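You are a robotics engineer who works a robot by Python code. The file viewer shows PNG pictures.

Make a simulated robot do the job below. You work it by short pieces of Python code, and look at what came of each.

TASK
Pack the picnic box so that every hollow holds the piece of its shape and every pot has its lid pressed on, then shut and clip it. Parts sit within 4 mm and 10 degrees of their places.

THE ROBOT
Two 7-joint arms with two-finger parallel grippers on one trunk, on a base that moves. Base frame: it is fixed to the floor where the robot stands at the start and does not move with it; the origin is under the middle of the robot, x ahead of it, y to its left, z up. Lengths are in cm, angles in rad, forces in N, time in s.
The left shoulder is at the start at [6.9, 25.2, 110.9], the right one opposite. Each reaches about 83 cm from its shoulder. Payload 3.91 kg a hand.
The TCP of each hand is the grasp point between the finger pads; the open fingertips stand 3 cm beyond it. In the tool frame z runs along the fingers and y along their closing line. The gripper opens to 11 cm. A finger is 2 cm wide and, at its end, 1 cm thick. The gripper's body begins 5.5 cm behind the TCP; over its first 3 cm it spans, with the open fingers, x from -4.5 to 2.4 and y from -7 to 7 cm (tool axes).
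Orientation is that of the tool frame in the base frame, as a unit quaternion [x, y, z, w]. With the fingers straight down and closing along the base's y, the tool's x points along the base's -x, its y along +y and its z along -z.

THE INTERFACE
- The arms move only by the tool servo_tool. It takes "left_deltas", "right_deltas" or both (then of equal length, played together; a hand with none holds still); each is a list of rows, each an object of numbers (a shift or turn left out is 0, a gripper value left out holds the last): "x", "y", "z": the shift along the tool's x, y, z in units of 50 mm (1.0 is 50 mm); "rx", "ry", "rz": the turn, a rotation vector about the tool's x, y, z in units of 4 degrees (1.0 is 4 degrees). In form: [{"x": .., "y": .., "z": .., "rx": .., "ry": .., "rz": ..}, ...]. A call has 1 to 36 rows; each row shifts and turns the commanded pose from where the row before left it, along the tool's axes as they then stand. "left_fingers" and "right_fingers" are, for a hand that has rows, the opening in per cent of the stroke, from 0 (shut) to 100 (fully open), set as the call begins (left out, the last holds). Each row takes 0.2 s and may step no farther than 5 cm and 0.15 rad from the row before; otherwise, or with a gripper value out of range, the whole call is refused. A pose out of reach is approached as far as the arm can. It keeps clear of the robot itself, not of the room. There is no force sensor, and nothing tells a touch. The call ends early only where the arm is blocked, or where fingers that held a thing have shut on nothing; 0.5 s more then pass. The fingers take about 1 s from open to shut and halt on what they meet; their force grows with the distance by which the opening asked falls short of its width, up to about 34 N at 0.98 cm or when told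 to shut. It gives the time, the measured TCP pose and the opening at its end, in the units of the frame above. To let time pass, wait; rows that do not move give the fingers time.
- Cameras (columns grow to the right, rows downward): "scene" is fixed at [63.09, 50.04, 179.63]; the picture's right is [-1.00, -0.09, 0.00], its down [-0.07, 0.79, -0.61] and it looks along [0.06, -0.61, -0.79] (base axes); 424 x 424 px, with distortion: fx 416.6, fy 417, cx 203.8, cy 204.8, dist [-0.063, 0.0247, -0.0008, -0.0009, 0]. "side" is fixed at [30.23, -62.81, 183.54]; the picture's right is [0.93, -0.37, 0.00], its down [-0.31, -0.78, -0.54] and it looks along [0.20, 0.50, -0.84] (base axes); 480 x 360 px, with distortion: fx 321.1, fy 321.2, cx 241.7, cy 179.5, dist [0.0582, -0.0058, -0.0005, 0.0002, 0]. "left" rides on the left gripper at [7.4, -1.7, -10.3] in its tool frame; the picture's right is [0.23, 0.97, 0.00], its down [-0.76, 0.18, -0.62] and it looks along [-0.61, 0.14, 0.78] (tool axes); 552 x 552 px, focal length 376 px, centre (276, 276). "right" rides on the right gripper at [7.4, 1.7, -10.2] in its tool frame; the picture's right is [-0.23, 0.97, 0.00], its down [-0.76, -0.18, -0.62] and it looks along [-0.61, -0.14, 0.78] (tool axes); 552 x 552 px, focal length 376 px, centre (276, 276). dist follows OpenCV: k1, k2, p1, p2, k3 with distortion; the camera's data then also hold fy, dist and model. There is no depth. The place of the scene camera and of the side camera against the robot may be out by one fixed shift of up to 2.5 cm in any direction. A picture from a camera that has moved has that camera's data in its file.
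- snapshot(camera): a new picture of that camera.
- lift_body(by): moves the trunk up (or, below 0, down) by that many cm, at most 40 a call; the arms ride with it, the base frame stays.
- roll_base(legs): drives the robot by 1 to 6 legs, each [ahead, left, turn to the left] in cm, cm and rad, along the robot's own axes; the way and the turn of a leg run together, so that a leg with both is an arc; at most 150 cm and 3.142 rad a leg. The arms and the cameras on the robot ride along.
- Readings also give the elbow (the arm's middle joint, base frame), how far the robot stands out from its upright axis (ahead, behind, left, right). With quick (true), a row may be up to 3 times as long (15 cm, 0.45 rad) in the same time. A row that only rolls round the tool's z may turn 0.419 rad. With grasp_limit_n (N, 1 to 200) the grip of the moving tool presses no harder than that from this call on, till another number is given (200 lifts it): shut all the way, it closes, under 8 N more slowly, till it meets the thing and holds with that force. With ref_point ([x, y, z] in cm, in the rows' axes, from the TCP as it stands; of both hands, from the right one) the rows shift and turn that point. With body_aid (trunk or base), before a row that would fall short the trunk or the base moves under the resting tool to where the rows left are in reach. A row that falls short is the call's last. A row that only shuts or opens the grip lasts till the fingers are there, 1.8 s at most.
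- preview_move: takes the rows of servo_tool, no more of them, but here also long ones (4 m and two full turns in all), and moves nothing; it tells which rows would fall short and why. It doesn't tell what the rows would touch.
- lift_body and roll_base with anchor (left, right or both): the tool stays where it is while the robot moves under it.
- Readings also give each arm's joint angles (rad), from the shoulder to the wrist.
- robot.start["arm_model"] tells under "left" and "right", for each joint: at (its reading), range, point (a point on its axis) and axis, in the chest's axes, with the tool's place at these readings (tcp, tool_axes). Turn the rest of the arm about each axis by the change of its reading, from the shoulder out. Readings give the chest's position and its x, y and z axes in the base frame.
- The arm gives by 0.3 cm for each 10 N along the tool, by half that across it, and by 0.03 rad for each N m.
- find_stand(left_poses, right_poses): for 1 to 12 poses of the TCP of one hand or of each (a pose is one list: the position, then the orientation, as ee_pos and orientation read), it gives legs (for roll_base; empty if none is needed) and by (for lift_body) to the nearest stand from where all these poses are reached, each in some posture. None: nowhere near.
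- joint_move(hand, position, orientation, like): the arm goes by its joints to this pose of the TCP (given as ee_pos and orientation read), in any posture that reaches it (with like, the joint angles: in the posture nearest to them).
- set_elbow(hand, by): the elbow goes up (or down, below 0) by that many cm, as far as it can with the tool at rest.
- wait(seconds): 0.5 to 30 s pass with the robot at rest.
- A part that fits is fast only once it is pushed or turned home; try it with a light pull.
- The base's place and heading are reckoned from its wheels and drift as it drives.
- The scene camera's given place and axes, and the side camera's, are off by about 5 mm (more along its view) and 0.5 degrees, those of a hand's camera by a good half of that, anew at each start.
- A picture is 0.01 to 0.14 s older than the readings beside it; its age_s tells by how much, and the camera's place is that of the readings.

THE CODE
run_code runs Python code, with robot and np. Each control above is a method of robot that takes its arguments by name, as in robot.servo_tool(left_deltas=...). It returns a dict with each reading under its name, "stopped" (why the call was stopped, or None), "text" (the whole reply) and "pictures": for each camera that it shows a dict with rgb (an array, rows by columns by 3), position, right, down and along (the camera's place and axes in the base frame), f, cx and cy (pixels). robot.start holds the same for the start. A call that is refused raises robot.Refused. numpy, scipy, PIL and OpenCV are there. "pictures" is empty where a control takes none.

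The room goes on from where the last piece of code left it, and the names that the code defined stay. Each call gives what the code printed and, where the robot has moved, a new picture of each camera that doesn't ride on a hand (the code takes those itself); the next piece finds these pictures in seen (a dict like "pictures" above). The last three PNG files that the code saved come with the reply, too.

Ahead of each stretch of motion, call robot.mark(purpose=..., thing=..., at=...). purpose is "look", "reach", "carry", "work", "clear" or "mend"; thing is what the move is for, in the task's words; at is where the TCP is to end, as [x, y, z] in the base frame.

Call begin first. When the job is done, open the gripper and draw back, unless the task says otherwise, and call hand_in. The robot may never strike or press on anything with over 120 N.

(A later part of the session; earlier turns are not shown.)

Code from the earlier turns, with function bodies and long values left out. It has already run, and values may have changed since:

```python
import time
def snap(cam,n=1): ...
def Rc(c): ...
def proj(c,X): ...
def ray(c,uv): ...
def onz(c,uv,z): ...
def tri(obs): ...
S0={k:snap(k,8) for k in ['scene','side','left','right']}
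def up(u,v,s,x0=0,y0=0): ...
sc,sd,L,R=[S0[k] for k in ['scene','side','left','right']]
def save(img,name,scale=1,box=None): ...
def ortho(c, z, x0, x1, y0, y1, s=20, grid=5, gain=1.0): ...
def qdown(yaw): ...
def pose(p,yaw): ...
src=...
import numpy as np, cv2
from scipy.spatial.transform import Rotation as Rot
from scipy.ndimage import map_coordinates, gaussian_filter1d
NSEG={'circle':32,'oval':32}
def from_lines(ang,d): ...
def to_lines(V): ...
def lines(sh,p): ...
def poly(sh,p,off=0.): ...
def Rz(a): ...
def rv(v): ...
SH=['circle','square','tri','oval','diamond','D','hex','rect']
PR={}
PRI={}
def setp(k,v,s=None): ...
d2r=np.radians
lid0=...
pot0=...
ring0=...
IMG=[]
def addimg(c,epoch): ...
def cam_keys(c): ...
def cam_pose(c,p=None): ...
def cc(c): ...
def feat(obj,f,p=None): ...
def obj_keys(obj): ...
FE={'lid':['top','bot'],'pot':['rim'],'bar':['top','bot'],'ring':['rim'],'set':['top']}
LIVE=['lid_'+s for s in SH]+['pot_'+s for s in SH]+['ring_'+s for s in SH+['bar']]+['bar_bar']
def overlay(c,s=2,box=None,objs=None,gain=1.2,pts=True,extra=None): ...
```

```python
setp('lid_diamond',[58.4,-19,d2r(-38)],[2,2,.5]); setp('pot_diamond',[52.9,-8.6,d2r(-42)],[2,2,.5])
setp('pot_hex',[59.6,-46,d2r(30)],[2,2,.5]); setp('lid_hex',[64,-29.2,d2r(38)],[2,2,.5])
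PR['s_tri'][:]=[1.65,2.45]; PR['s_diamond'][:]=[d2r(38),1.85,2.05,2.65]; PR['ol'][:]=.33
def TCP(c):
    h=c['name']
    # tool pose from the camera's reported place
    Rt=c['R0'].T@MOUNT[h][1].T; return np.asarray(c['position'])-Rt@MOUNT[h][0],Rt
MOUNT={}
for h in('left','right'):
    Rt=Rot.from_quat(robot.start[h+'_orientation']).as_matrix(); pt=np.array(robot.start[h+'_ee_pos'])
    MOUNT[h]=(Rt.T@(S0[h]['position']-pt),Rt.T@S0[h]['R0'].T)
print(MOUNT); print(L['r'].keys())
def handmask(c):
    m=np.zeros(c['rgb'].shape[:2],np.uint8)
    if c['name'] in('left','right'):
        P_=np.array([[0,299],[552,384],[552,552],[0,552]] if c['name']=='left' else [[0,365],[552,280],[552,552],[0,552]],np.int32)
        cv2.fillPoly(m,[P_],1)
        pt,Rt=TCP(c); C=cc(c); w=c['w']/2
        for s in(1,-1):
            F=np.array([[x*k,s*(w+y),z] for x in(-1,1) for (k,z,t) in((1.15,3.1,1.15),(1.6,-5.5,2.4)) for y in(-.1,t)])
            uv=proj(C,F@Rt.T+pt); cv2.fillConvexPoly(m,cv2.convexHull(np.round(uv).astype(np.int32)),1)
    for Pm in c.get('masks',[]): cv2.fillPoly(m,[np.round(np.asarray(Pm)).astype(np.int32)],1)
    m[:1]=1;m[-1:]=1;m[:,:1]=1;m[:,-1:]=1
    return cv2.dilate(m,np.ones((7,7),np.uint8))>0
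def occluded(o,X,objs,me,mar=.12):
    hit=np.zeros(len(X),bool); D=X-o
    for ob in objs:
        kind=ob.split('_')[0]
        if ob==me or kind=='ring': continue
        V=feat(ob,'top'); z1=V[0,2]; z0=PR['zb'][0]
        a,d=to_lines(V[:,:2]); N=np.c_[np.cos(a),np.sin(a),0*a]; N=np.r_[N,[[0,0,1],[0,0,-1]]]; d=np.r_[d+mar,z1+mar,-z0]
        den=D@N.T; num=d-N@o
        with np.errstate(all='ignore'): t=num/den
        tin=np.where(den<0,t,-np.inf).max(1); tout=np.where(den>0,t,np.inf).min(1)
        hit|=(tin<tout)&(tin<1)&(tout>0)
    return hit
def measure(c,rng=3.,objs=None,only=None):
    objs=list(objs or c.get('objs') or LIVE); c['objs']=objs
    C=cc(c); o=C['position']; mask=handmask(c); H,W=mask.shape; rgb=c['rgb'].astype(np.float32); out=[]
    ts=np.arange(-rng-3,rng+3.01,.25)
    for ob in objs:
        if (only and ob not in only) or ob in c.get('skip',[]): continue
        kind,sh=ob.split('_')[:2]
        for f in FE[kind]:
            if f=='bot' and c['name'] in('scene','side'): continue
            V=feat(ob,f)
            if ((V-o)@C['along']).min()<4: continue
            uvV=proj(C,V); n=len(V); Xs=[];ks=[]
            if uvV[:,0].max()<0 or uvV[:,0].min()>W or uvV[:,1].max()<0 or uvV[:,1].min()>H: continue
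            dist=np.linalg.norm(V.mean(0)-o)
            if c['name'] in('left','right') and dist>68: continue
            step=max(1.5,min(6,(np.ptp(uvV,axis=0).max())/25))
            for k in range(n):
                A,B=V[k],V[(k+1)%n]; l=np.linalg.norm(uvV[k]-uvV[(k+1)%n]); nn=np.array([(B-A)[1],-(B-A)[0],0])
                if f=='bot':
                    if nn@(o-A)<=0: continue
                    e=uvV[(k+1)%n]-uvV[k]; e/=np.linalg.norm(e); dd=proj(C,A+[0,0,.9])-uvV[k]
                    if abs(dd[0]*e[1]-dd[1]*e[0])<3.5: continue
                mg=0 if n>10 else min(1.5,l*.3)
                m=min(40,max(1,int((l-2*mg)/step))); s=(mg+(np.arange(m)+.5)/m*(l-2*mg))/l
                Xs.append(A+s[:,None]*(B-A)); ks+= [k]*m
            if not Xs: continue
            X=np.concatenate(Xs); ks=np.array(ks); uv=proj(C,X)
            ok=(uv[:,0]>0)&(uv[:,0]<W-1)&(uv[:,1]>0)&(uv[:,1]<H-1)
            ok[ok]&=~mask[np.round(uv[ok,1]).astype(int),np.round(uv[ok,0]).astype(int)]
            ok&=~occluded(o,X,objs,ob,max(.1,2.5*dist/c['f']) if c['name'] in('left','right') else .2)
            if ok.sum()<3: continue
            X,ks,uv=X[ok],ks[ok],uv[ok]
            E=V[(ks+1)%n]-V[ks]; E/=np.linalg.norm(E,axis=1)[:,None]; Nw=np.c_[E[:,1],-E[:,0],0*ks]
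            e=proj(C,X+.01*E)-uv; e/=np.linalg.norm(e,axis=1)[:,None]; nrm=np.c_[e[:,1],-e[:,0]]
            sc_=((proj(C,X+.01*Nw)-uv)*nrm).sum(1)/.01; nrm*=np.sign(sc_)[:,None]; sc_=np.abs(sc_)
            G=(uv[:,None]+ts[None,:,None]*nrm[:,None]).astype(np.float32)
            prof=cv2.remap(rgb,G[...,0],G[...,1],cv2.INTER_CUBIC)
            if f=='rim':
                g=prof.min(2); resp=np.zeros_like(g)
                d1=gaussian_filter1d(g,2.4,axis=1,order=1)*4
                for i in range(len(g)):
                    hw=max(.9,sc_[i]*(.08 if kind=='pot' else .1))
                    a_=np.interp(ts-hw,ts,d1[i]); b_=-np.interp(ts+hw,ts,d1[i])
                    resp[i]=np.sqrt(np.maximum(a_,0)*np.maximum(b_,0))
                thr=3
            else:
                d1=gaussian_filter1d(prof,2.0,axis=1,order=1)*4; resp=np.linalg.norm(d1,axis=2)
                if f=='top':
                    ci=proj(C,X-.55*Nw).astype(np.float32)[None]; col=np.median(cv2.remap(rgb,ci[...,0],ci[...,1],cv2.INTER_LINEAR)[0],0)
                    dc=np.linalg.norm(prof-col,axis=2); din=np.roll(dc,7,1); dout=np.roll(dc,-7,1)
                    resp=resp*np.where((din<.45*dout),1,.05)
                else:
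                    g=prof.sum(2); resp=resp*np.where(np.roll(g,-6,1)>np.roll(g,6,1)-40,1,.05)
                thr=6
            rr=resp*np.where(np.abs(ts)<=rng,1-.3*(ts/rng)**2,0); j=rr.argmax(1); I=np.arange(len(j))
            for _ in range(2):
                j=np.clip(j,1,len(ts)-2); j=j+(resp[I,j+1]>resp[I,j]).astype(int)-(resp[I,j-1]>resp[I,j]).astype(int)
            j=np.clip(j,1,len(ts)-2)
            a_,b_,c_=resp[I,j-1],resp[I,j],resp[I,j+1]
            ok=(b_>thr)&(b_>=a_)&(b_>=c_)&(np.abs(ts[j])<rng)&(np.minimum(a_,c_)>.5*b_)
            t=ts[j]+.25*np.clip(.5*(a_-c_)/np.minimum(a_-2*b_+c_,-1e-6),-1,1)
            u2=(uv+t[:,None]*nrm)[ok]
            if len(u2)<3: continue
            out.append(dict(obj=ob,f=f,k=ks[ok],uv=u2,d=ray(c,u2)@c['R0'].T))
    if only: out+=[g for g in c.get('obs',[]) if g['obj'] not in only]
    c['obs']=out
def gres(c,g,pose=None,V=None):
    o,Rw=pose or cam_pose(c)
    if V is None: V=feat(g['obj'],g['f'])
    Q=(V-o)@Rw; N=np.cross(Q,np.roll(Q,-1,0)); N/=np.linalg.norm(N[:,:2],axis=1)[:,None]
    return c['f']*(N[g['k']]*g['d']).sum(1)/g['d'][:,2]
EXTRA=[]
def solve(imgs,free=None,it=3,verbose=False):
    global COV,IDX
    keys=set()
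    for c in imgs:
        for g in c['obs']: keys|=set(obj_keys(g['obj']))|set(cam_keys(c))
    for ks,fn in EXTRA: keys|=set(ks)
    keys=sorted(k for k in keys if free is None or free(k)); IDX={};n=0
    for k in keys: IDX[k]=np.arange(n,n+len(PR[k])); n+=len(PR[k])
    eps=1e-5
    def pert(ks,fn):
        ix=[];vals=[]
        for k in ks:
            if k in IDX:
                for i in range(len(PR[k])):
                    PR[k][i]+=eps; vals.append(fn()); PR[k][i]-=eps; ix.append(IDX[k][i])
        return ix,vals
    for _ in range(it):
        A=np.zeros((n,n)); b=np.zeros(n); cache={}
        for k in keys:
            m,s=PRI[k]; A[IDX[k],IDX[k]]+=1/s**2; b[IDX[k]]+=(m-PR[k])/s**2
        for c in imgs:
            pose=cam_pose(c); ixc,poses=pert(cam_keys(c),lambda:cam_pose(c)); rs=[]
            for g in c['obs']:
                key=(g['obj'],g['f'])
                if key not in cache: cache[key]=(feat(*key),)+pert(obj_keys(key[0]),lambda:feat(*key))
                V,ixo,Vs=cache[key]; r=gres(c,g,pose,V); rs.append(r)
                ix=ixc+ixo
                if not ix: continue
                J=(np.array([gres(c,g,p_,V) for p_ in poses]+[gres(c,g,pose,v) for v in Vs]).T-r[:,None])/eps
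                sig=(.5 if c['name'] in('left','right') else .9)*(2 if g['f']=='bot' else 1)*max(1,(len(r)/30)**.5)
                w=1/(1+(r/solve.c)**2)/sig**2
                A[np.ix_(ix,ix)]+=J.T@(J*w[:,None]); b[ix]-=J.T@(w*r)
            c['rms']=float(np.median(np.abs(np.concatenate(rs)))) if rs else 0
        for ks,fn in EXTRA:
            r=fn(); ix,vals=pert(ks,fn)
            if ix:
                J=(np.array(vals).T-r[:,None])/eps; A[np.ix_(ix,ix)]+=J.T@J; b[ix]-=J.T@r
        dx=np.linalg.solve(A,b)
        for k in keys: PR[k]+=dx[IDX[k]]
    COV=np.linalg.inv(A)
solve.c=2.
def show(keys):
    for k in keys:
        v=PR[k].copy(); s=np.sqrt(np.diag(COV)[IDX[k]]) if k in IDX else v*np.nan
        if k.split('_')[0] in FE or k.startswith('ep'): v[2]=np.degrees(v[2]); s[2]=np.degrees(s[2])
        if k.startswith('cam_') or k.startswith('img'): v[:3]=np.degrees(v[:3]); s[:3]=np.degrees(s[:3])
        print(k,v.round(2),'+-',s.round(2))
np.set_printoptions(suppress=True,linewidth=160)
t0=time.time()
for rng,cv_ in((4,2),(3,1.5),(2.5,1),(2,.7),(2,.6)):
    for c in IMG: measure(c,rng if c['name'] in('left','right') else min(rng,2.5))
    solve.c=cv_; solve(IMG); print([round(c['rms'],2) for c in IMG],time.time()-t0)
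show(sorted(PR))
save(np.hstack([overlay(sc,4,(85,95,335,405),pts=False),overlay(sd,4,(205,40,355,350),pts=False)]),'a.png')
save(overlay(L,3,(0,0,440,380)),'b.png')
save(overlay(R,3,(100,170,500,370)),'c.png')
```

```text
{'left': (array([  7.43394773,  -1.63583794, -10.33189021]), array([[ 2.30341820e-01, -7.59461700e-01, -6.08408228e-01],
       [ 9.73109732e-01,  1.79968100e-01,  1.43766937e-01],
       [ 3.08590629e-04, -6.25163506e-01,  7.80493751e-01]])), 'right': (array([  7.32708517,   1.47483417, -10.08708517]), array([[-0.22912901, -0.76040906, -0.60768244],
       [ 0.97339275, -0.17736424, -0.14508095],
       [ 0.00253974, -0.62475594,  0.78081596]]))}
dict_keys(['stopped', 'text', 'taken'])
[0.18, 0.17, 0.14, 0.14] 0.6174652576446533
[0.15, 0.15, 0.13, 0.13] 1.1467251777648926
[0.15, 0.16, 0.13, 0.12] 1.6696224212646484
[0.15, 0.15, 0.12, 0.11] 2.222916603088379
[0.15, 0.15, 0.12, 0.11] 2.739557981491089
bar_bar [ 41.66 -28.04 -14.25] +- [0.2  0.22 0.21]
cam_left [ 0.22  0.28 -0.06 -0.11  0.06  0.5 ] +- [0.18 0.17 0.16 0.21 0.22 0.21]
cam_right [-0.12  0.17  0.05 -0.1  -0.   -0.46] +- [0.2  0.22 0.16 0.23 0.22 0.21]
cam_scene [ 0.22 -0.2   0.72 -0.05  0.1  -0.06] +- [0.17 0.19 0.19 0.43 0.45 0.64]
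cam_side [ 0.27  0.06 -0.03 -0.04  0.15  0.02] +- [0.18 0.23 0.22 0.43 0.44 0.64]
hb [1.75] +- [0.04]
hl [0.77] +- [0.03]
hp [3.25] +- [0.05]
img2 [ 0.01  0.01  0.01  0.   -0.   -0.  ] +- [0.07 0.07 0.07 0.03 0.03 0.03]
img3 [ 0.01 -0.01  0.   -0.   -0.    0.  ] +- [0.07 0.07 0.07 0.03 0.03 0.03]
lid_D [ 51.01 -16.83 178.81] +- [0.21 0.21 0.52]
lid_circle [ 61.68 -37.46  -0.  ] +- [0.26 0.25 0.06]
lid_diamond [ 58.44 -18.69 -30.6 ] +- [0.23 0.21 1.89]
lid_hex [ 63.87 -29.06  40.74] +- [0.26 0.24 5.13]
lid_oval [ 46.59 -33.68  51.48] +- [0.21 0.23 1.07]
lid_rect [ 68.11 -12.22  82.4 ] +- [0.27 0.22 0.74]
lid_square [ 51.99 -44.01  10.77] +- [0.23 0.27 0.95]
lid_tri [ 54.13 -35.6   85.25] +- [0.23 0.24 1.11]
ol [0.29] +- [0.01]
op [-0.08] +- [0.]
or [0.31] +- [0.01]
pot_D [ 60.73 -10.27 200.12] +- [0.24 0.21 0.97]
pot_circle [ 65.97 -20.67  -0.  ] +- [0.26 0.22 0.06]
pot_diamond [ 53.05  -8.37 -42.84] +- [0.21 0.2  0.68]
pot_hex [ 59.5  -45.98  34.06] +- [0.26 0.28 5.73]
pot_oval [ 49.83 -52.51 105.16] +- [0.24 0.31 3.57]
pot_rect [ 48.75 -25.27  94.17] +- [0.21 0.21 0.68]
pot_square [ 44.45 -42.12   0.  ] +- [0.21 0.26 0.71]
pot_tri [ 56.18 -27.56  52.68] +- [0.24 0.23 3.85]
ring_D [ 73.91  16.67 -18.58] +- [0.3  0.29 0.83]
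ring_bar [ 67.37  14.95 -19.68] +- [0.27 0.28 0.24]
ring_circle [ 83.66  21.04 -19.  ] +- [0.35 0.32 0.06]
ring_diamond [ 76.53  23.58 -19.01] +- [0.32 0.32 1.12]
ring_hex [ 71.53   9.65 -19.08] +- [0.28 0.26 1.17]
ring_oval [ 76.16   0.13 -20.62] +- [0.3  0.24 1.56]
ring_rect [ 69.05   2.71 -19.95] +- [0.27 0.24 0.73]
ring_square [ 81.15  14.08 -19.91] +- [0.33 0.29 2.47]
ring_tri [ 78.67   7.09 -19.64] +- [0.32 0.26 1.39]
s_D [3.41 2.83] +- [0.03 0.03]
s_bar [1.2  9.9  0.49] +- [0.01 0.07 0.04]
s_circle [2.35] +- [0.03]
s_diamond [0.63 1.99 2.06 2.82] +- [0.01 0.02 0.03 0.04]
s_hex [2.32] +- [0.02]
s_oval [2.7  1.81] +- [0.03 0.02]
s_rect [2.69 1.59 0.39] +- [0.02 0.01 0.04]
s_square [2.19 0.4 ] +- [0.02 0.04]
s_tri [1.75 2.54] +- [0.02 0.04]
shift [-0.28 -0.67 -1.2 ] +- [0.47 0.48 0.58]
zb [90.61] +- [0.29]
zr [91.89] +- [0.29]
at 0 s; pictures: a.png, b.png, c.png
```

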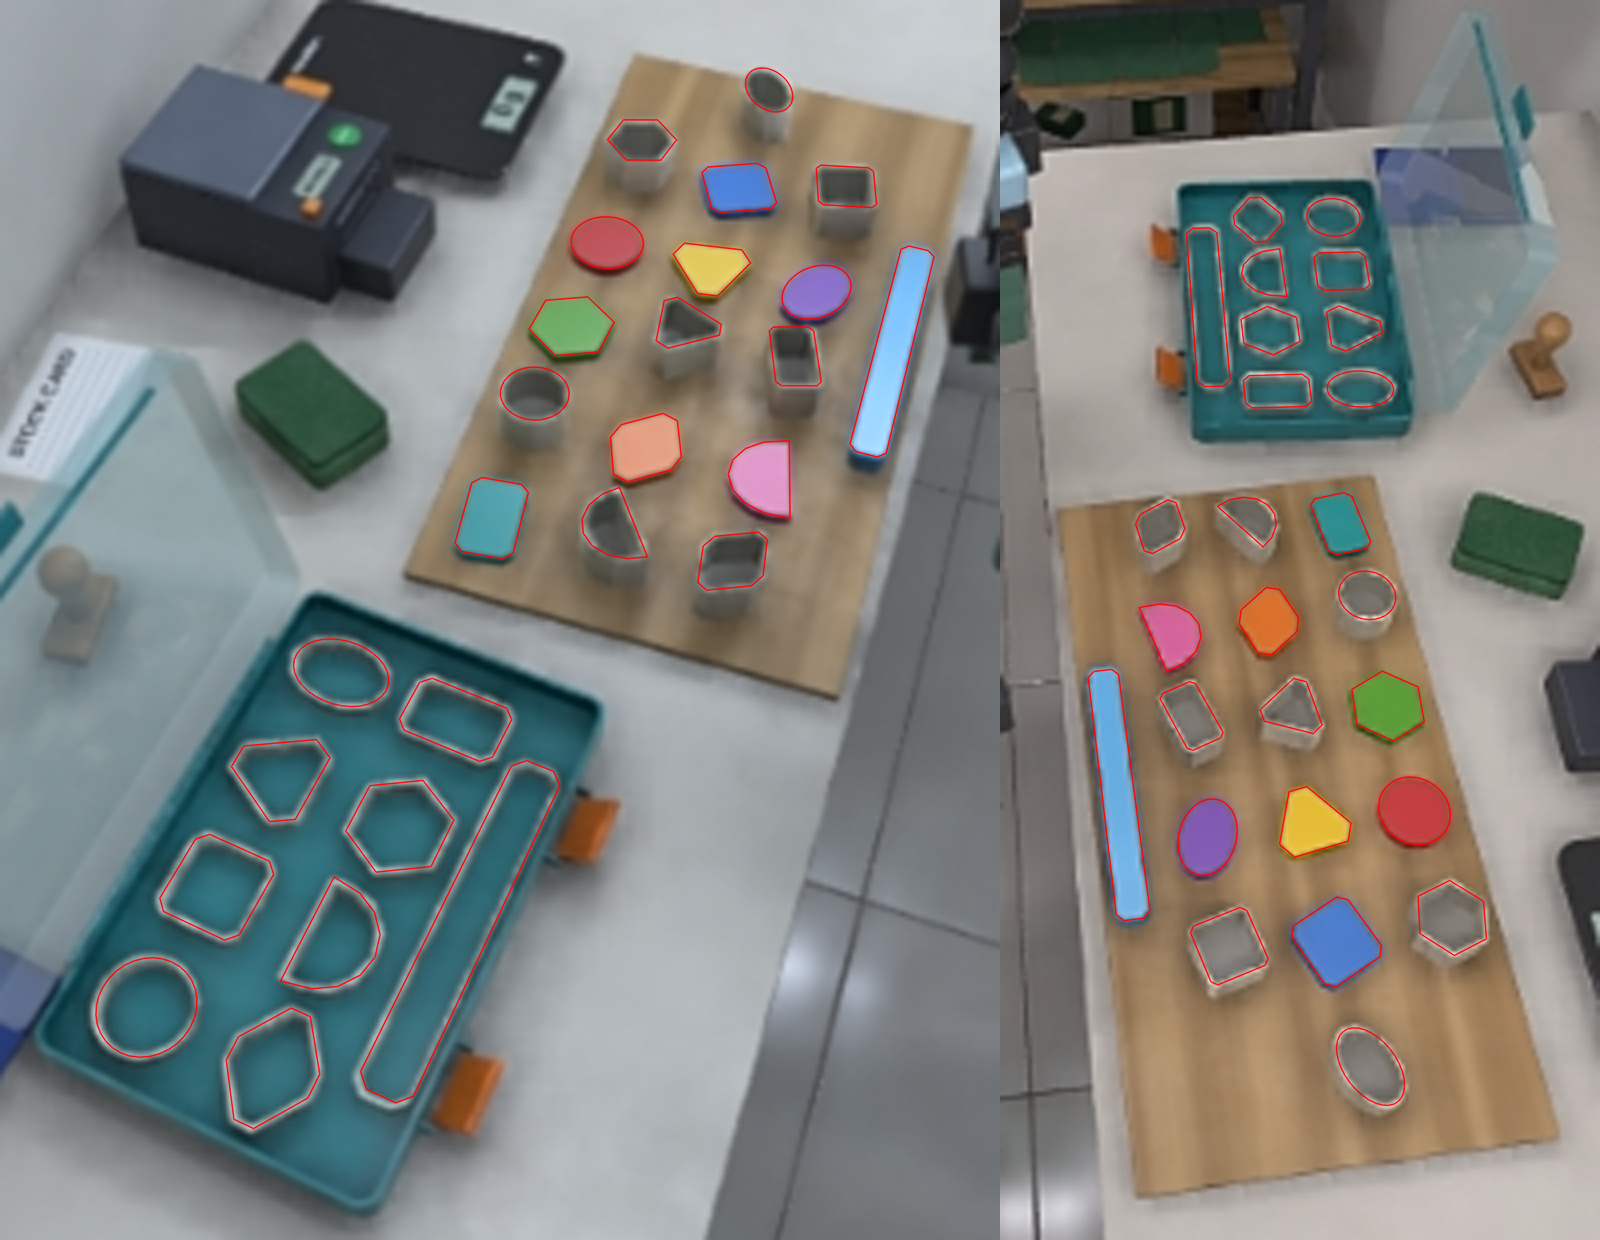

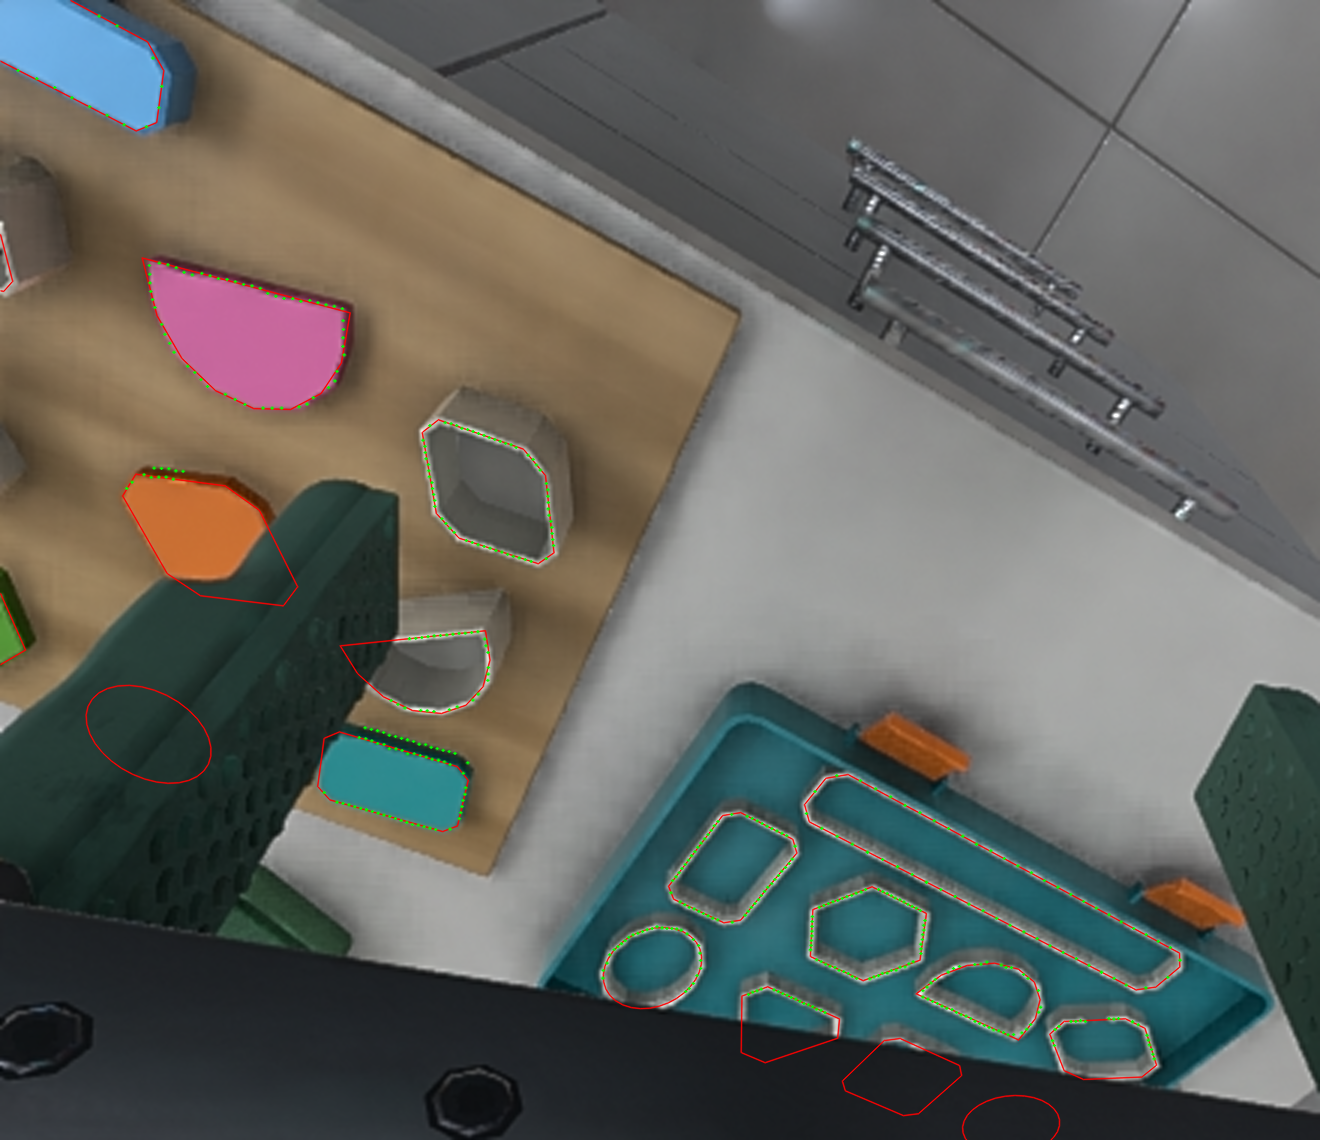

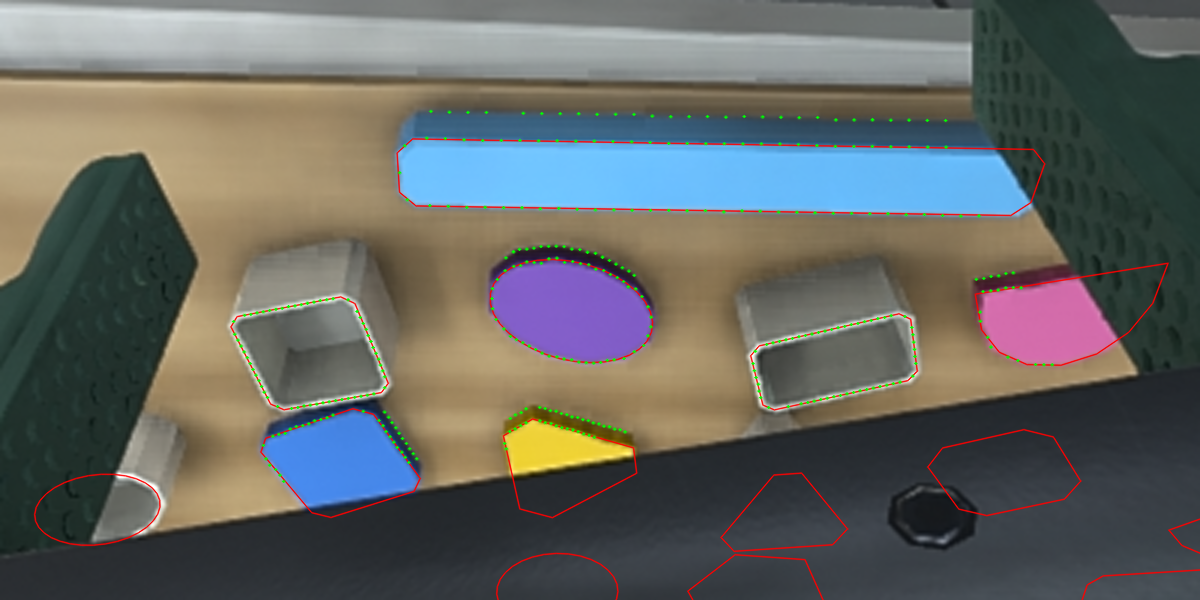

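```python
AM=robot.start['arm_model']
def fk(h,q):
    m=AM[h]; Rm=np.eye(3); t=np.zeros(3); pts=[];axs=[]
    for i in range(7):
        p=np.array(m['point'][i]); a=np.array(m['axis'][i]); a=a/np.linalg.norm(a)
        pts.append(Rm@p+t); axs.append(Rm@a)
        Q=rv(a*(q[i]-m['at'][i])); t=t+Rm@(p-Q@p); Rm=Rm@Q
    return Rm@np.array(m['tcp'])+t, Rm@np.array(m['tool_axes']).T, np.array(pts), np.array(axs)
CH_R=np.array(robot.start['chest axes']).T; CH_p=np.array([5.1+.38,-.05,111.9])
def chest(st): Q=Rz(d2r(st[2])); return Q@CH_p+[st[0],st[1],0],Q@CH_R
p,Rt,pts,axs=fk('left',AM['left']['at']); cp,cR=chest((-.38,0,0)); print(cR@p+cp,(cR@Rt).round(2),(pts@cR.T+cp).round(1))
def ik(h,st,pw,Rw,q0,n=80):
    cp,cR=chest(st); pt=cR.T@(np.array(pw)-cp); Rt=cR.T@Rw; q=np.array(q0,float); rg=np.array(AM[h]['range']); mid=rg.mean(1); hf=(rg[:,1]-rg[:,0])/2
    for i in range(n):
        p,Rm,pts,axs=fk(h,q)
        e=np.r_[(pt-p)/30,Rot.from_matrix(Rt@Rm.T).as_rotvec()]
        J=np.r_[np.cross(axs,p-pts).T/30,axs.T]
        Ji=J.T@np.linalg.inv(J@J.T+1e-3*np.eye(6)); dq=Ji@e
        if i<n-10:
            x=(q-mid)/hf; dq+=(np.eye(7)-Ji@J)@(-.15*x**5-.02*x)
        dq*=min(1,.3/max(1e-9,np.abs(dq).max())); q=np.clip(q+dq,rg[:,0],rg[:,1])
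    return q,np.linalg.norm(e),np.minimum(q-rg[:,0],rg[:,1]-q).min(),cR@pts[3]+cp
def Rd(yaw): return qdown(yaw).as_matrix()
YAW={'D':(-91,-70,71),'rect':(-7.6,4.2,70.3),'oval':(-128.5,-74.8,-19.7),'tri':(-4.75,-37.3,10.4),'hex':(-49,-56,-49),'square':(10.8,0,-19.7),'diamond':(23.4,11.2,34.5),'circle':(-20,-20,-20)}
def need():
    o=[]
    for s,y in YAW.items():
        for k,z,yy in zip(('lid_','pot_','ring_'),(93.7,100,102),y): o.append((k+s,[*PR[k+s][:2],z],yy))
    o.append(('bar',[*PR['bar_bar'][:2],94],-104)); o.append(('ring_bar',[*PR['ring_bar'][:2],95],-110))
    o.append(('bar',[*PR['bar_bar'][:2],94],76)); o.append(('ring_bar',[*PR['ring_bar'][:2],95],70))
    return o
for st in [(18,-15,-35)]:
    print(st, chest(st)[1]@[2,25.2,0]+chest(st)[0])
    for nme,p,y in need():
        q,e,m,el=ik('left',st,p,Rd(y),AM['left']['at']); print('%14s %5.0f'%(nme,y),q.round(2),round(e,3),round(m,2),el.round(0))
```

```text
[ 43.123405   0.76     120.51411 ] [[-1. -0. -0.]
 [-0.  1. -0.]
 [ 0. -0. -1.]] [[  6.8  18.2 110.9]
 [  6.8  25.2 110.9]
 [ 15.9  26.7 114.9]
 [ 36.9  27.5 125.4]
 [ 40.7  19.5 130.6]
 [ 43.1   0.8 139.5]
 [ 43.1   0.8 134. ]]
(18, -15, -35) [ 38.34644218   1.45574872 110.9284    ]
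         lid_D   -91 [ 2.1   0.86 -1.5   2.51 -1.49  1.6  -2.35] 0.159 0.0 [ 71.   7. 112.]
         pot_D   -70 [ 2.01  1.25 -1.16  2.48 -1.3   1.8  -2.49] 0.0 0.03 [ 67.  19. 111.]
        ring_D    71 [ 1.18  2.21 -0.81  1.99 -1.14  1.36 -1.36] 0.0 0.36 [ 47.  30. 126.]
      lid_rect    -8 [ 1.91  1.23 -1.32  2.26 -1.55  1.68 -1.64] 0.0 0.25 [ 67.  18. 109.]
      pot_rect     4 [ 2.31  0.54 -1.48  2.37 -1.28  1.57 -0.62] 0.0 0.15 [ 71.  -3. 118.]
     ring_rect    70 [ 1.02  1.99 -0.39  2.28 -1.18  1.46 -0.81] 0.0 0.24 [ 53.  29. 123.]
      lid_oval  -128 [ 2.18  0.28 -1.6   2.14 -1.49  1.52 -2.92] 0.0 0.08 [ 69. -12. 114.]
      pot_oval   -75 [ 2.29 -0.15 -1.59  1.23 -1.36  1.6  -2.45] 0.0 0.25 [ 60. -23. 118.]
     ring_oval   -20 [ 1.73  1.49 -0.88  2.02 -1.44  1.89 -2.33] 0.0 0.12 [ 62.  25. 111.]
       lid_tri    -5 [ 2.2   0.38 -1.64  1.98 -1.48  1.5  -1.02] 0.0 0.51 [ 70.  -9. 115.]
       pot_tri   -37 [ 2.28  0.63 -1.52  2.18 -1.34  1.62 -1.62] 0.0 0.33 [ 71.  -1. 117.]
      ring_tri    10 [ 1.02  1.78 -0.36  1.91 -1.34  1.67 -2.09] 0.0 0.34 [ 57.  29. 117.]
       lid_hex   -49 [ 2.14  0.68 -1.59  1.99 -1.52  1.57 -2.07] 0.0 0.44 [ 72.   1. 113.]
       pot_hex   -56 [ 2.28  0.14 -1.61  1.41 -1.37  1.6  -2.24] 0.0 0.41 [ 66. -16. 118.]
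      ring_hex   -49 [ 1.58  1.93 -0.87  2.16 -1.3   1.67 -3.  ] 0.087 0.0 [ 50.  32. 117.]
    lid_square    11 [ 2.21  0.12 -1.66  1.67 -1.45  1.48 -0.81] 0.0 0.52 [ 66. -17. 115.]
    pot_square     0 [ 2.35  0.05 -1.58  1.79 -1.31  1.52 -0.79] 0.0 0.45 [ 64. -18. 120.]
   ring_square   -20 [ 1.04  1.92 -0.53  1.75 -1.27  1.55 -2.88] 0.0 0.12 [ 54.  29. 121.]
   lid_diamond    23 [ 2.08  0.95 -1.51  2.41 -1.52  1.61 -0.65] 0.0 0.1 [ 71.  10. 111.]
   pot_diamond    11 [ 2.07  1.25 -1.11  2.51 -1.15  1.75 -0.83] 0.282 0.0 [ 67.  19. 112.]
  ring_diamond    34 [ 1.23  2.18 -0.91  1.77 -1.15  1.4  -2.22] 0.0 0.39 [ 47.  31. 125.]
    lid_circle   -20 [ 2.18  0.42 -1.64  1.76 -1.48  1.52 -1.54] 0.0 0.49 [ 70.  -8. 114.]
    pot_circle   -20 [ 2.22  0.94 -1.48  2.13 -1.38  1.7  -1.67] 0.0 0.3 [ 71.   9. 114.]
   ring_circle   -20 [ 1.23  1.86 -0.68  1.53 -1.36  1.64 -3.  ] 0.1 0.0 [ 54.  30. 118.]
           bar  -104 [ 2.22  0.26 -1.6   2.37 -1.47  1.48 -2.24] 0.0 0.14 [ 68. -13. 115.]
      ring_bar  -110 [ 2.08  2.11 -1.47  2.28 -1.5   1.66 -3.  ] 1.273 0.0 [ 44.  34. 111.]
           bar    76 [ 2.25  0.26 -1.62  2.37 -1.46  1.45  0.9 ] 0.0 0.14 [ 68. -13. 116.]
      ring_bar    70 [ 1.3   2.26 -1.07  2.28 -1.29  1.16 -1.22] 0.0 0.23 [ 44.  31. 125.]
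at 0 s; pictures: none, as the robot has not moved
```

```python
YAW={'D':(-91,-70,71),'rect':(-7.6,4.2,70.3),'oval':(51.5,-74.8,-19.7),'tri':(55,23,10.4),'hex':(10.7,4,11),'square':(10.8,0,70.3),'diamond':(23.4,11.2,34.5),'circle':(10,10,30)}
res=[]
t0=time.time()
for hd in(-15,-30,-45):
  for su in(24,28,32):
    for sv in(6,10,14):
        sh=su*np.array([.97,-.243])+sv*np.array([.243,.97]); b=sh-Rz(d2r(hd))[:2,:2]@[7.2,25.2]; st=(b[0],b[1],hd); ms=[]
        for nme,p,y in need():
            if y<-100 or nme not in('lid_D','pot_diamond','pot_oval','pot_hex','ring_circle','ring_oval','ring_square','bar','ring_diamond'): continue
            q,e,m,el=ik('left',st,p,Rd(y),AM['left']['at'],50); ms.append((round(m-10*e,2),nme))
        print(hd,su,sv,np.round(st,1),sorted(ms)[:3])
print(time.time()-t0)
SC,SD,LL=cc(sc),cc(sd),cc(L)
BA=d2r(-19.6); BC=np.array([74.6,12.4,0])
def tobox(X): return Rz(-BA)@(np.asarray(X)-BC)
def frombox(X): return Rz(BA)@np.asarray(X,float)+BC
s5=lambda u,v:(SC,up(u,v,5,20,180)); s8=lambda u,v:(SD,up(u,v,8,230,35)); l5=lambda u,v:(LL,up(u,v,5,175,215))
for n,o in {'bead L':[s5(160,538),s8(752,85)],'bead R':[s5(516,62),s8(857,482)],'tab c':[s5(308,262),s8(847,265)],
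 'box FR top':[s5(1078,455),s8(183,893),l5(360,113)],'box FL top':[s5(793,1085),s8(158,410),l5(1248,592)],'box BL':[s5(372,875),s8(540,400)],'box BR':[s5(718,312),s8(622,880)],
 'clipR tip a':[s5(1098,577),s8(113,790),l5(612,113)],'clipR tip b':[s5(1070,655),s8(112,738),l5(742,188)],'clipR base a':[s5(1050,572),l5(556,160)],'clipR base b':[s5(1022,643),l5(682,226)]}.items():
    X,e=tri(o); print(n,X.round(1),tobox(X).round(1),e)
```

```text
-15 24 6 [ 11.3 -22.5 -15. ] [(np.float64(0.04), 'pot_oval'), (np.float64(0.08), 'lid_D'), (np.float64(0.17), 'pot_diamond')]
-15 24 10 [ 12.2 -18.6 -15. ] [(np.float64(-2.53), 'pot_oval'), (np.float64(0.11), 'pot_hex'), (np.float64(0.16), 'lid_D')]
-15 24 14 [ 13.2 -14.7 -15. ] [(np.float64(-6.62), 'pot_oval'), (np.float64(-1.91), 'pot_hex'), (np.float64(0.17), 'ring_diamond')]
-15 28 6 [ 15.1 -23.5 -15. ] [(np.float64(0.04), 'pot_diamond'), (np.float64(0.06), 'lid_D'), (np.float64(0.07), 'pot_oval')]
-15 28 10 [ 16.1 -19.6 -15. ] [(np.float64(-1.61), 'pot_oval'), (np.float64(0.06), 'pot_diamond'), (np.float64(0.12), 'lid_D')]
-15 28 14 [ 17.1 -15.7 -15. ] [(np.float64(-4.63), 'pot_oval'), (np.float64(0.02), 'pot_hex'), (np.float64(0.09), 'pot_diamond')]
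-15 32 6 [ 19.  -24.4 -15. ] [(np.float64(-1.22), 'pot_diamond'), (np.float64(-0.88), 'lid_D'), (np.float64(0.07), 'bar')]
-15 32 10 [ 20.  -20.6 -15. ] [(np.float64(-1.21), 'pot_oval'), (np.float64(-0.98), 'pot_diamond'), (np.float64(0.0), 'lid_D')]
-15 32 14 [ 21.  -16.7 -15. ] [(np.float64(-4.01), 'pot_oval'), (np.float64(-0.43), 'pot_diamond'), (np.float64(0.07), 'pot_hex')]
-30 24 6 [  5.9 -18.2 -30. ] [(np.float64(0.08), 'lid_D'), (np.float64(0.11), 'ring_diamond'), (np.float64(0.17), 'pot_diamond')]
-30 24 10 [  6.9 -14.4 -30. ] [(np.float64(0.11), 'pot_oval'), (np.float64(0.11), 'ring_diamond'), (np.float64(0.16), 'lid_D')]
-30 24 14 [  7.8 -10.5 -30. ] [(np.float64(-2.94), 'pot_oval'), (np.float64(0.11), 'ring_diamond'), (np.float64(0.15), 'pot_hex')]
-30 28 6 [  9.8 -19.2 -30. ] [(np.float64(0.04), 'pot_diamond'), (np.float64(0.06), 'lid_D'), (np.float64(0.13), 'ring_square')]
-30 28 10 [ 10.8 -15.3 -30. ] [(np.float64(0.06), 'pot_diamond'), (np.float64(0.12), 'lid_D'), (np.float64(0.13), 'ring_circle')]
-30 28 14 [ 11.7 -11.4 -30. ] [(np.float64(-0.59), 'pot_oval'), (np.float64(0.09), 'pot_diamond'), (np.float64(0.13), 'ring_circle')]
-30 32 6 [ 13.7 -20.2 -30. ] [(np.float64(-1.19), 'pot_diamond'), (np.float64(-0.86), 'lid_D'), (np.float64(0.07), 'bar')]
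-30 32 10 [ 14.6 -16.3 -30. ] [(np.float64(-0.96), 'pot_diamond'), (np.float64(0.0), 'lid_D'), (np.float64(0.11), 'ring_circle')]
-30 32 14 [ 15.6 -12.4 -30. ] [(np.float64(-0.42), 'pot_diamond'), (np.float64(0.03), 'pot_oval'), (np.float64(0.09), 'lid_D')]
-45 24 6 [  1.8 -12.7 -45. ] [(np.float64(0.08), 'lid_D'), (np.float64(0.11), 'ring_oval'), (np.float64(0.11), 'ring_square')]
-45 24 10 [  2.8  -8.9 -45. ] [(np.float64(0.11), 'pot_oval'), (np.float64(0.11), 'ring_square'), (np.float64(0.12), 'ring_circle')]
-45 24 14 [  3.8  -5.  -45. ] [(np.float64(-0.4), 'pot_oval'), (np.float64(0.11), 'ring_circle'), (np.float64(0.11), 'ring_square')]
-45 28 6 [  5.7 -13.7 -45. ] [(np.float64(0.04), 'pot_diamond'), (np.float64(0.06), 'lid_D'), (np.float64(0.12), 'ring_circle')]
-45 28 10 [  6.7  -9.8 -45. ] [(np.float64(0.06), 'pot_diamond'), (np.float64(0.11), 'ring_oval'), (np.float64(0.12), 'lid_D')]
-45 28 14 [  7.7  -6.  -45. ] [(np.float64(0.09), 'pot_diamond'), (np.float64(0.12), 'ring_oval'), (np.float64(0.13), 'pot_oval')]
-45 32 6 [  9.6 -14.7 -45. ] [(np.float64(-1.22), 'pot_diamond'), (np.float64(-0.85), 'lid_D'), (np.float64(0.07), 'bar')]
-45 32 10 [ 10.6 -10.8 -45. ] [(np.float64(-0.94), 'pot_diamond'), (np.float64(0.0), 'lid_D'), (np.float64(0.15), 'ring_oval')]
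-45 32 14 [ 11.5  -6.9 -45. ] [(np.float64(-0.4), 'pot_diamond'), (np.float64(0.09), 'lid_D'), (np.float64(0.12), 'ring_oval')]
4.4848082065582275
bead L [ 93.2  18.5 112.5] [ 15.4  12.  112.5] [[-0.2, -0.1], [-0.1, 0.1]]
bead R [ 85.1  -4.1 112.3] [ 15.4 -12.1 112.3] [[-0.3, -0.2], [-0.2, 0.1]]
tab c [ 90.9   6.7 112.6] [ 17.3   0.1 112.6] [[-0.1, -0.0], [-0.0, 0.0]]
box FR top [60.3  1.4 92.4] [ -9.8 -15.1  92.4] [[0.8, 0.4], [0.7, -0.4], [-0.4, -0.9]]
box FL top [70.6 30.1 92.6] [-9.7 15.3 92.6] [[-0.8, -0.5], [-0.3, 0.6], [1.3, 0.8]]
box BL [88.8 23.6 92.8] [ 9.6 15.3 92.8] [[-0.4, -0.2], [-0.2, 0.1]]
box BR [78.5 -5.2 92.4] [  9.5 -15.3  92.4] [[0.0, 0.0], [0.0, -0.0]]
clipR tip a [59.2  7.6 92.6] [-12.9  -9.7  92.6] [[0.7, -0.0], [0.1, 0.8], [1.5, 2.5]]
clipR tip b [60.5 11.2 92.2] [-12.8  -5.9  92.2] [[-0.3, -0.3], [-0.1, 0.1], [0.5, 0.0]]
clipR base a [61.5  6.7 91. ] [-10.4  -9.8  91. ] [[-0.1, -0.1], [0.3, -0.2]]
clipR base b [62.6 10.3 91.2] [-10.6  -6.   91.2] [[-0.2, -0.2], [0.3, -0.3]]
at 0 s; pictures: none, as the robot has not moved
```

```python
def crop(img,box,s,gain=1.,gam=1.):
    a=cv2.resize(np.asarray(img)[box[1]:box[3],box[0]:box[2]].astype(np.float32),None,fx=s,fy=s,interpolation=cv2.INTER_CUBIC)
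    return 255*np.clip(a*gain/255,0,1)**gam
save(np.hstack([crop(L['rgb'],(80,150,150,240),10,2.5),crop(L['rgb'],(390,215,460,305),10,2.5)]),'a.png')
U=np.array([.97,-.243,0])
print('wall foot',onz(SD,up(1065,215,3),90)@U,onz(SC,up(330,470,3),90)@U)
for z in(120,125,130,135,140):
    X=onz(SC,up(135,892,3),z); B=X+U*(103-X@U); print(z,X.round(1),proj(SD,X).round(0),proj(SD,B).round(0))
save(crop(sd['rgb'],(280,0,480,120),6,1.5),'b.png')
```

```text
wall foot 107.65639881513412 104.94558262681291
120 [ 90.3  23.8 120. ] [313.  18.] [375.  11.]
125 [ 87.9  26.  125. ] [306.   0.] [380.  -7.]
130 [ 85.6  28.2 130. ] [299. -19.] [384. -27.]
135 [ 83.2  30.4 135. ] [291. -39.] [389. -48.]
140 [ 80.9  32.6 140. ] [283. -62.] [394. -71.]
at 0 s; pictures: a.png, b.png
```

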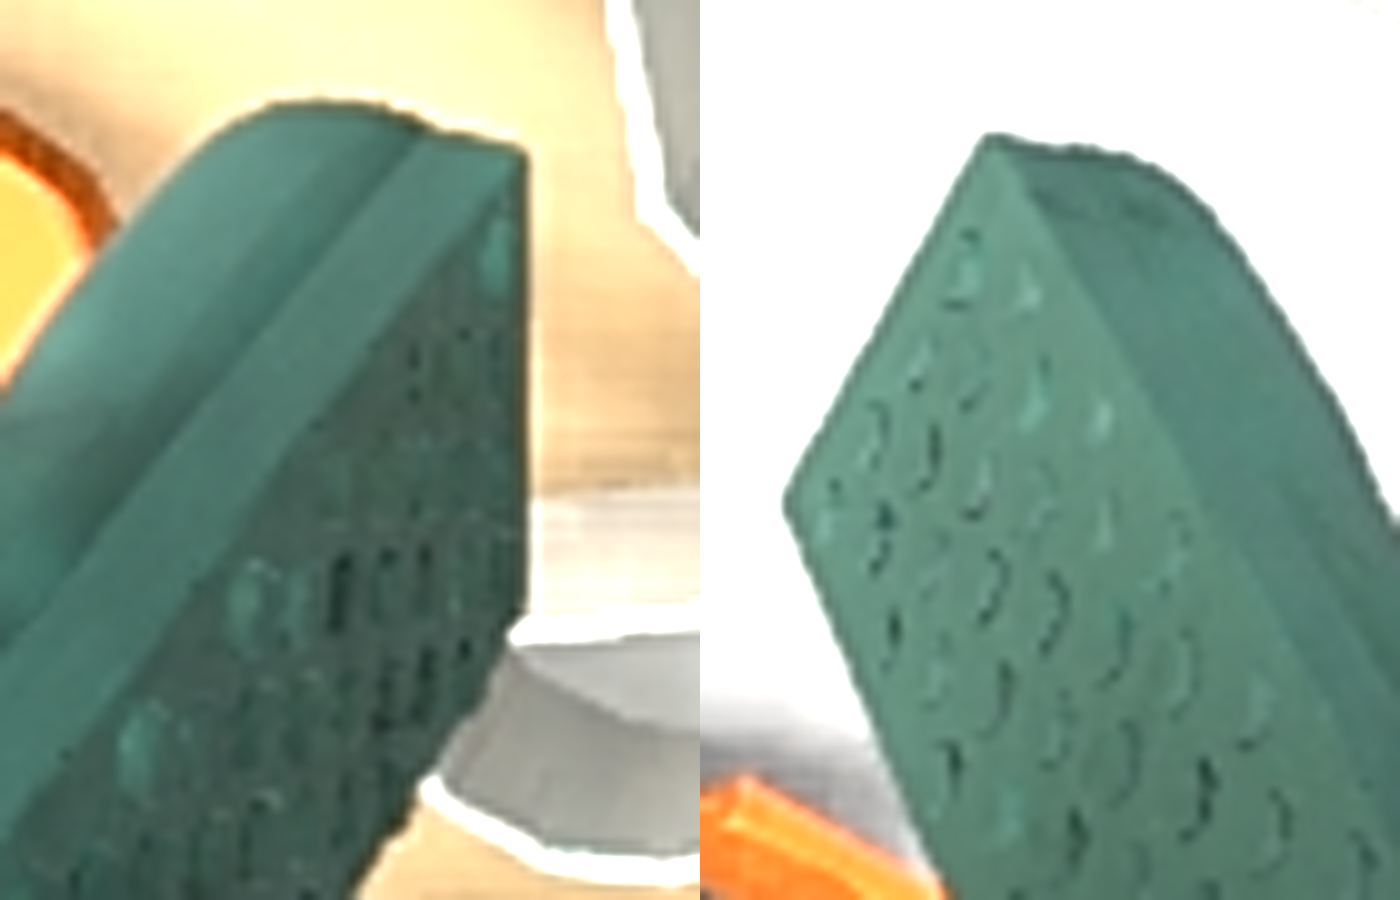

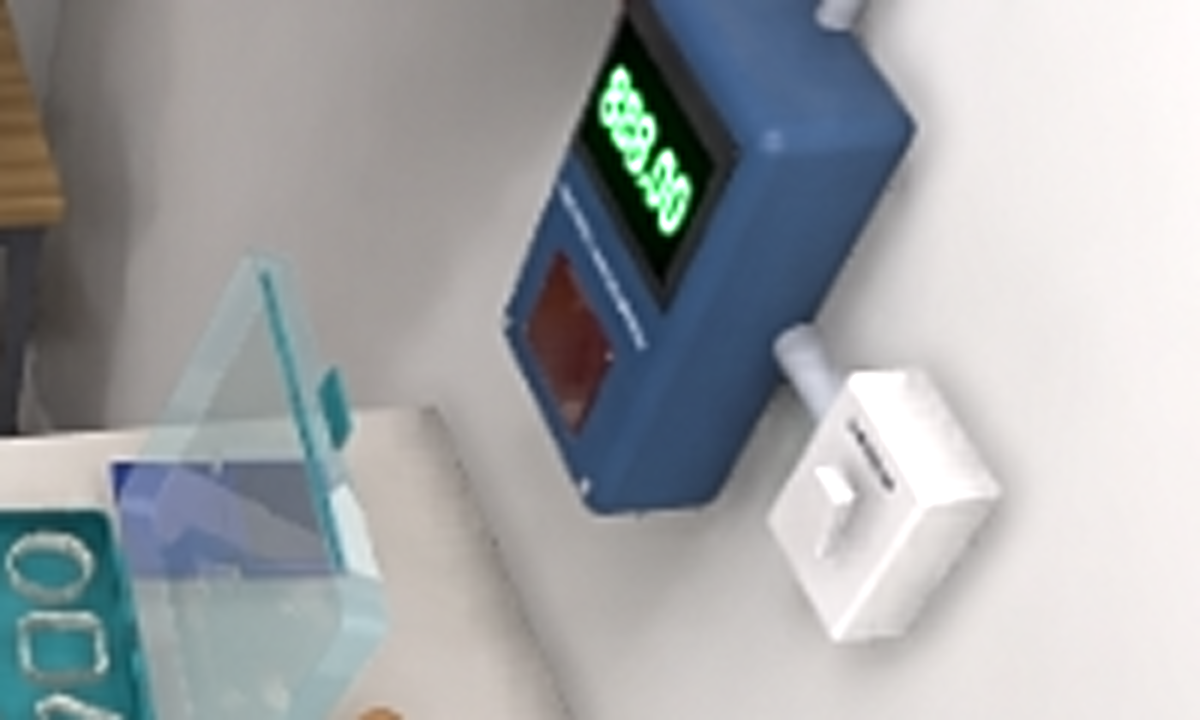

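```python
print('device corner',tri([(SC,up(135,615,3)),(SD,up(590,505,6,280,0))]))
tips=np.array([up(528,150,10,80,150),up(528,612,10,80,150),up(288,132,10,390,215),up(81,508,10,390,215)])
Mn=np.array([[.23,.97,0],[-.76,.18,-.62],[-.61,.14,.78]]).T
print(MOUNT['left'][1],MOUNT['right'][1])
def mnt(az,el):
    al=np.array([-np.cos(az)*np.sin(el),np.sin(az)*np.sin(el),np.cos(el)]); r=np.array([np.sin(az),np.cos(az),0]); return np.c_[r,np.cross(al,r),al]
ML=mnt(np.arcsin(.2297),np.arcsin(.625)); print(ML)
MOUNT['left']=(np.array([7.4,-1.7,-10.27]),ML)
for rot in(np.zeros(3),PR['cam_left'][:3]):
    d=np.c_[(tips-276)/376.5,np.ones(4)]@(ML@rv(rot)).T
    print((MOUNT['left'][0]+d*((3+10.27)/d[:,2:])).round(2))
    d=np.c_[(tips-275.5)/376.5,np.ones(4)]@(ML@rv(rot)).T
    print((MOUNT['left'][0]+d*((3+10.27)/d[:,2:])).round(2))
# outer profile of the finger
prof=np.array([up(222,320,2),up(197,331,2),up(155,381,2),up(107,387,2),up(50,445,2),up(0,488,2)])
d=np.c_[(prof-276)/376.5,np.ones(len(prof))]@ML.T; print((MOUNT['left'][0]+d*((1-7.4)/d[:,:1])).round(2))
```

```text
device corner (array([102.44888288,  -2.07460077, 109.03961433]), [[-0.8, -0.5], [-0.6, 0.3]])
[[ 0.23034182 -0.7594617  -0.60840823]
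 [ 0.97310973  0.1799681   0.14376694]
 [ 0.00030859 -0.62516351  0.78049375]] [[-0.22912901 -0.76040906 -0.60768244]
 [ 0.97339275 -0.17736424 -0.14508095]
 [ 0.00253974 -0.62475594  0.78081596]]
[[ 0.2297     -0.759752   -0.60828843]
 [ 0.97326148  0.17930951  0.1435625 ]
 [ 0.         -0.625       0.78062475]]
[[ 0.93 -5.56  3.  ]
 [-1.02 -5.56  3.  ]
 [ 0.86  5.83  3.  ]
 [-1.12  5.83  3.  ]]
[[ 0.91 -5.54  3.  ]
 [-1.04 -5.54  3.  ]
 [ 0.84  5.86  3.  ]
 [-1.14  5.86  3.  ]]
[[ 0.99 -5.5   3.  ]
 [-0.95 -5.49  3.  ]
 [ 0.96  5.88  3.  ]
 [-1.02  5.88  3.  ]]
[[ 0.97 -5.48  3.  ]
 [-0.97 -5.47  3.  ]
 [ 0.94  5.91  3.  ]
 [-1.04  5.91  3.  ]]
[[ 1.   -6.27  2.86]
 [ 1.   -6.48  2.24]
 [ 1.   -6.43  0.34]
 [ 1.   -6.93 -0.09]
 [ 1.   -6.91 -1.75]
 [ 1.   -6.97 -2.77]]
at 0 s; pictures: none, as the robot has not moved
```

```python
def rows_from(poses):
    rows=[]
    for (p0,R0),(p1,R1) in zip(poses[:-1],poses[1:]):
        d=R0.T@(np.array(p1)-np.array(p0))/5; w=np.degrees(Rot.from_matrix(R0.T@R1).as_rotvec())/4
        rows.append(dict(zip(('x','y','z','rx','ry','rz'),map(float,np.r_[d,w]))))
    return rows
st=(8,-14.4,-33)
def virt(p,Rw,st):
    Q=Rz(-d2r(st[2])); return Q@(np.array(p)-[st[0],st[1],0])+[-.38,0,0],Q@Rw
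cur=(np.array([43.12,.78,120.52]),Rd(0))
YAW={'D':(-91,-70,71),'rect':(-7.6,4.2,70.3),'oval':(51.5,105.2,-19.7),'tri':(55,23,10.4),'hex':(10.7,4,11),'square':(10.8,0,-19.7),'diamond':(23.4,11.2,34.5),'circle':(0,0,10)}
for s,y in YAW.items():
    a,b,c=[PR[k+s][:2] for k in('lid_','pot_','ring_')]
    W=[([*a,102],y[0]),([*a,93.7],y[0]),([*a,100],y[0]),([*b,100],y[1]),([*b,96],y[1]),([*b,102],y[1]),([*c,102],y[2]),([*c,96],y[2])]
    r=robot.preview_move(left_deltas=rows_from([cur]+[virt(p,Rd(yy),st) for p,yy in W])); print(s,r['text'])
a,c=PR['bar_bar'][:2],PR['ring_bar'][:2]
W=[([*a,102],76),([*a,94],76),([*a,101],76),([58,-5,101],73),([*c,101],70),([*c,95],70)]
r=robot.preview_move(left_deltas=rows_from([cur]+[virt(p,Rd(yy),st) for p,yy in W])); print('bar',r)
```

```text
D every row is in reach
rect every row is in reach
oval every row is in reach
tri every row is in reach
hex every row is in reach
square left hand would fall short: row 7 (row 7: joint 7 at its end (1 is at the shoulder); short by 0.4 cm and 0.0 rad; another posture of the arm reaches the last pose; with body_aid the robot looks for a place from which the rows are in reach)
diamond every row is in reach
circle every row is in reach
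bar {'stopped': None, 'text': 'every row is in reach', 'every row is in reach': '', 'pictures': {}}
at 0 s; pictures: scene, side
```

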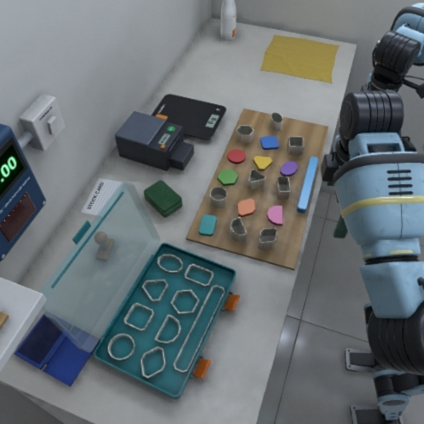

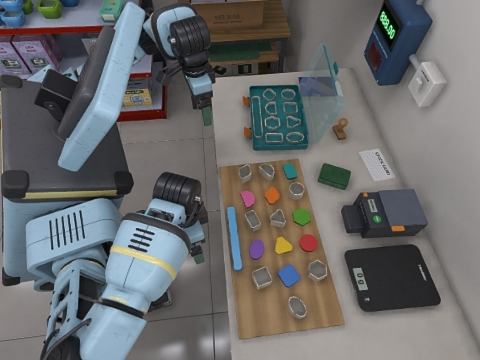

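```python
robot.mark(purpose='reach',thing='pieces on the board',at=[45,-37.5,120.5])
r=robot.roll_base(legs=[[12.3,-11.6,-0.576]]); print(r['text'])
LAST=r
c=snap('left',4); print({a:b for a,b in c.items() if a not in('rgb','r')})
c1=c
save(c['rgb']*1.2,'a.png',2)
```

```text
time: 2.4
left_ee_pos: [44.26, -37.71, 120.46]
left_orientation: [0.29, 0.957, 0.001, -0.001]
left_grip_width: 10.99
left_joint angles: [2.496, 0.155, -1.218, 1.433, -1.178, 2.011, -1.696]
left_elbow: [53.9, -11.74, 125.35]
right_ee_pos: [15.44, -56.73, 111.8]
right_orientation: [0.292, 0.957, 0.0, 0.0]
right_grip_width: 11.0
right_joint angles: [0.538, 2.068, 0.538, 2.325, 2.309, -1.59, 0.894]
right_elbow: [-14.52, -63.81, 128.11]
trunk travel left (down, up): [-37.4, 14.1]
robot x, y, heading: [8.14, -14.27, -0.583]
stands out: [48.1, 30.0, 34.7, 61.6]
chest position: [12.2, -17.2, 111.81]
chest axes: [[0.726, -0.4865, -0.486], [0.5568, 0.8306, 0.0004], [0.4035, -0.2709, 0.874]]
{'position': array([ 37.31, -34.92, 130.75]), 'right': array([ 0.3503,  0.9367, -0.0001]), 'down': array([ 0.7333, -0.2742,  0.6222]), 'along': array([ 0.5827, -0.2181, -0.7828]), 'f': 376.5, 'cx': 276.0, 'cy': 276.0, 'age_s': 0.021, 'name': 'left'}
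at 2 s; pictures: scene, side, a.png
```

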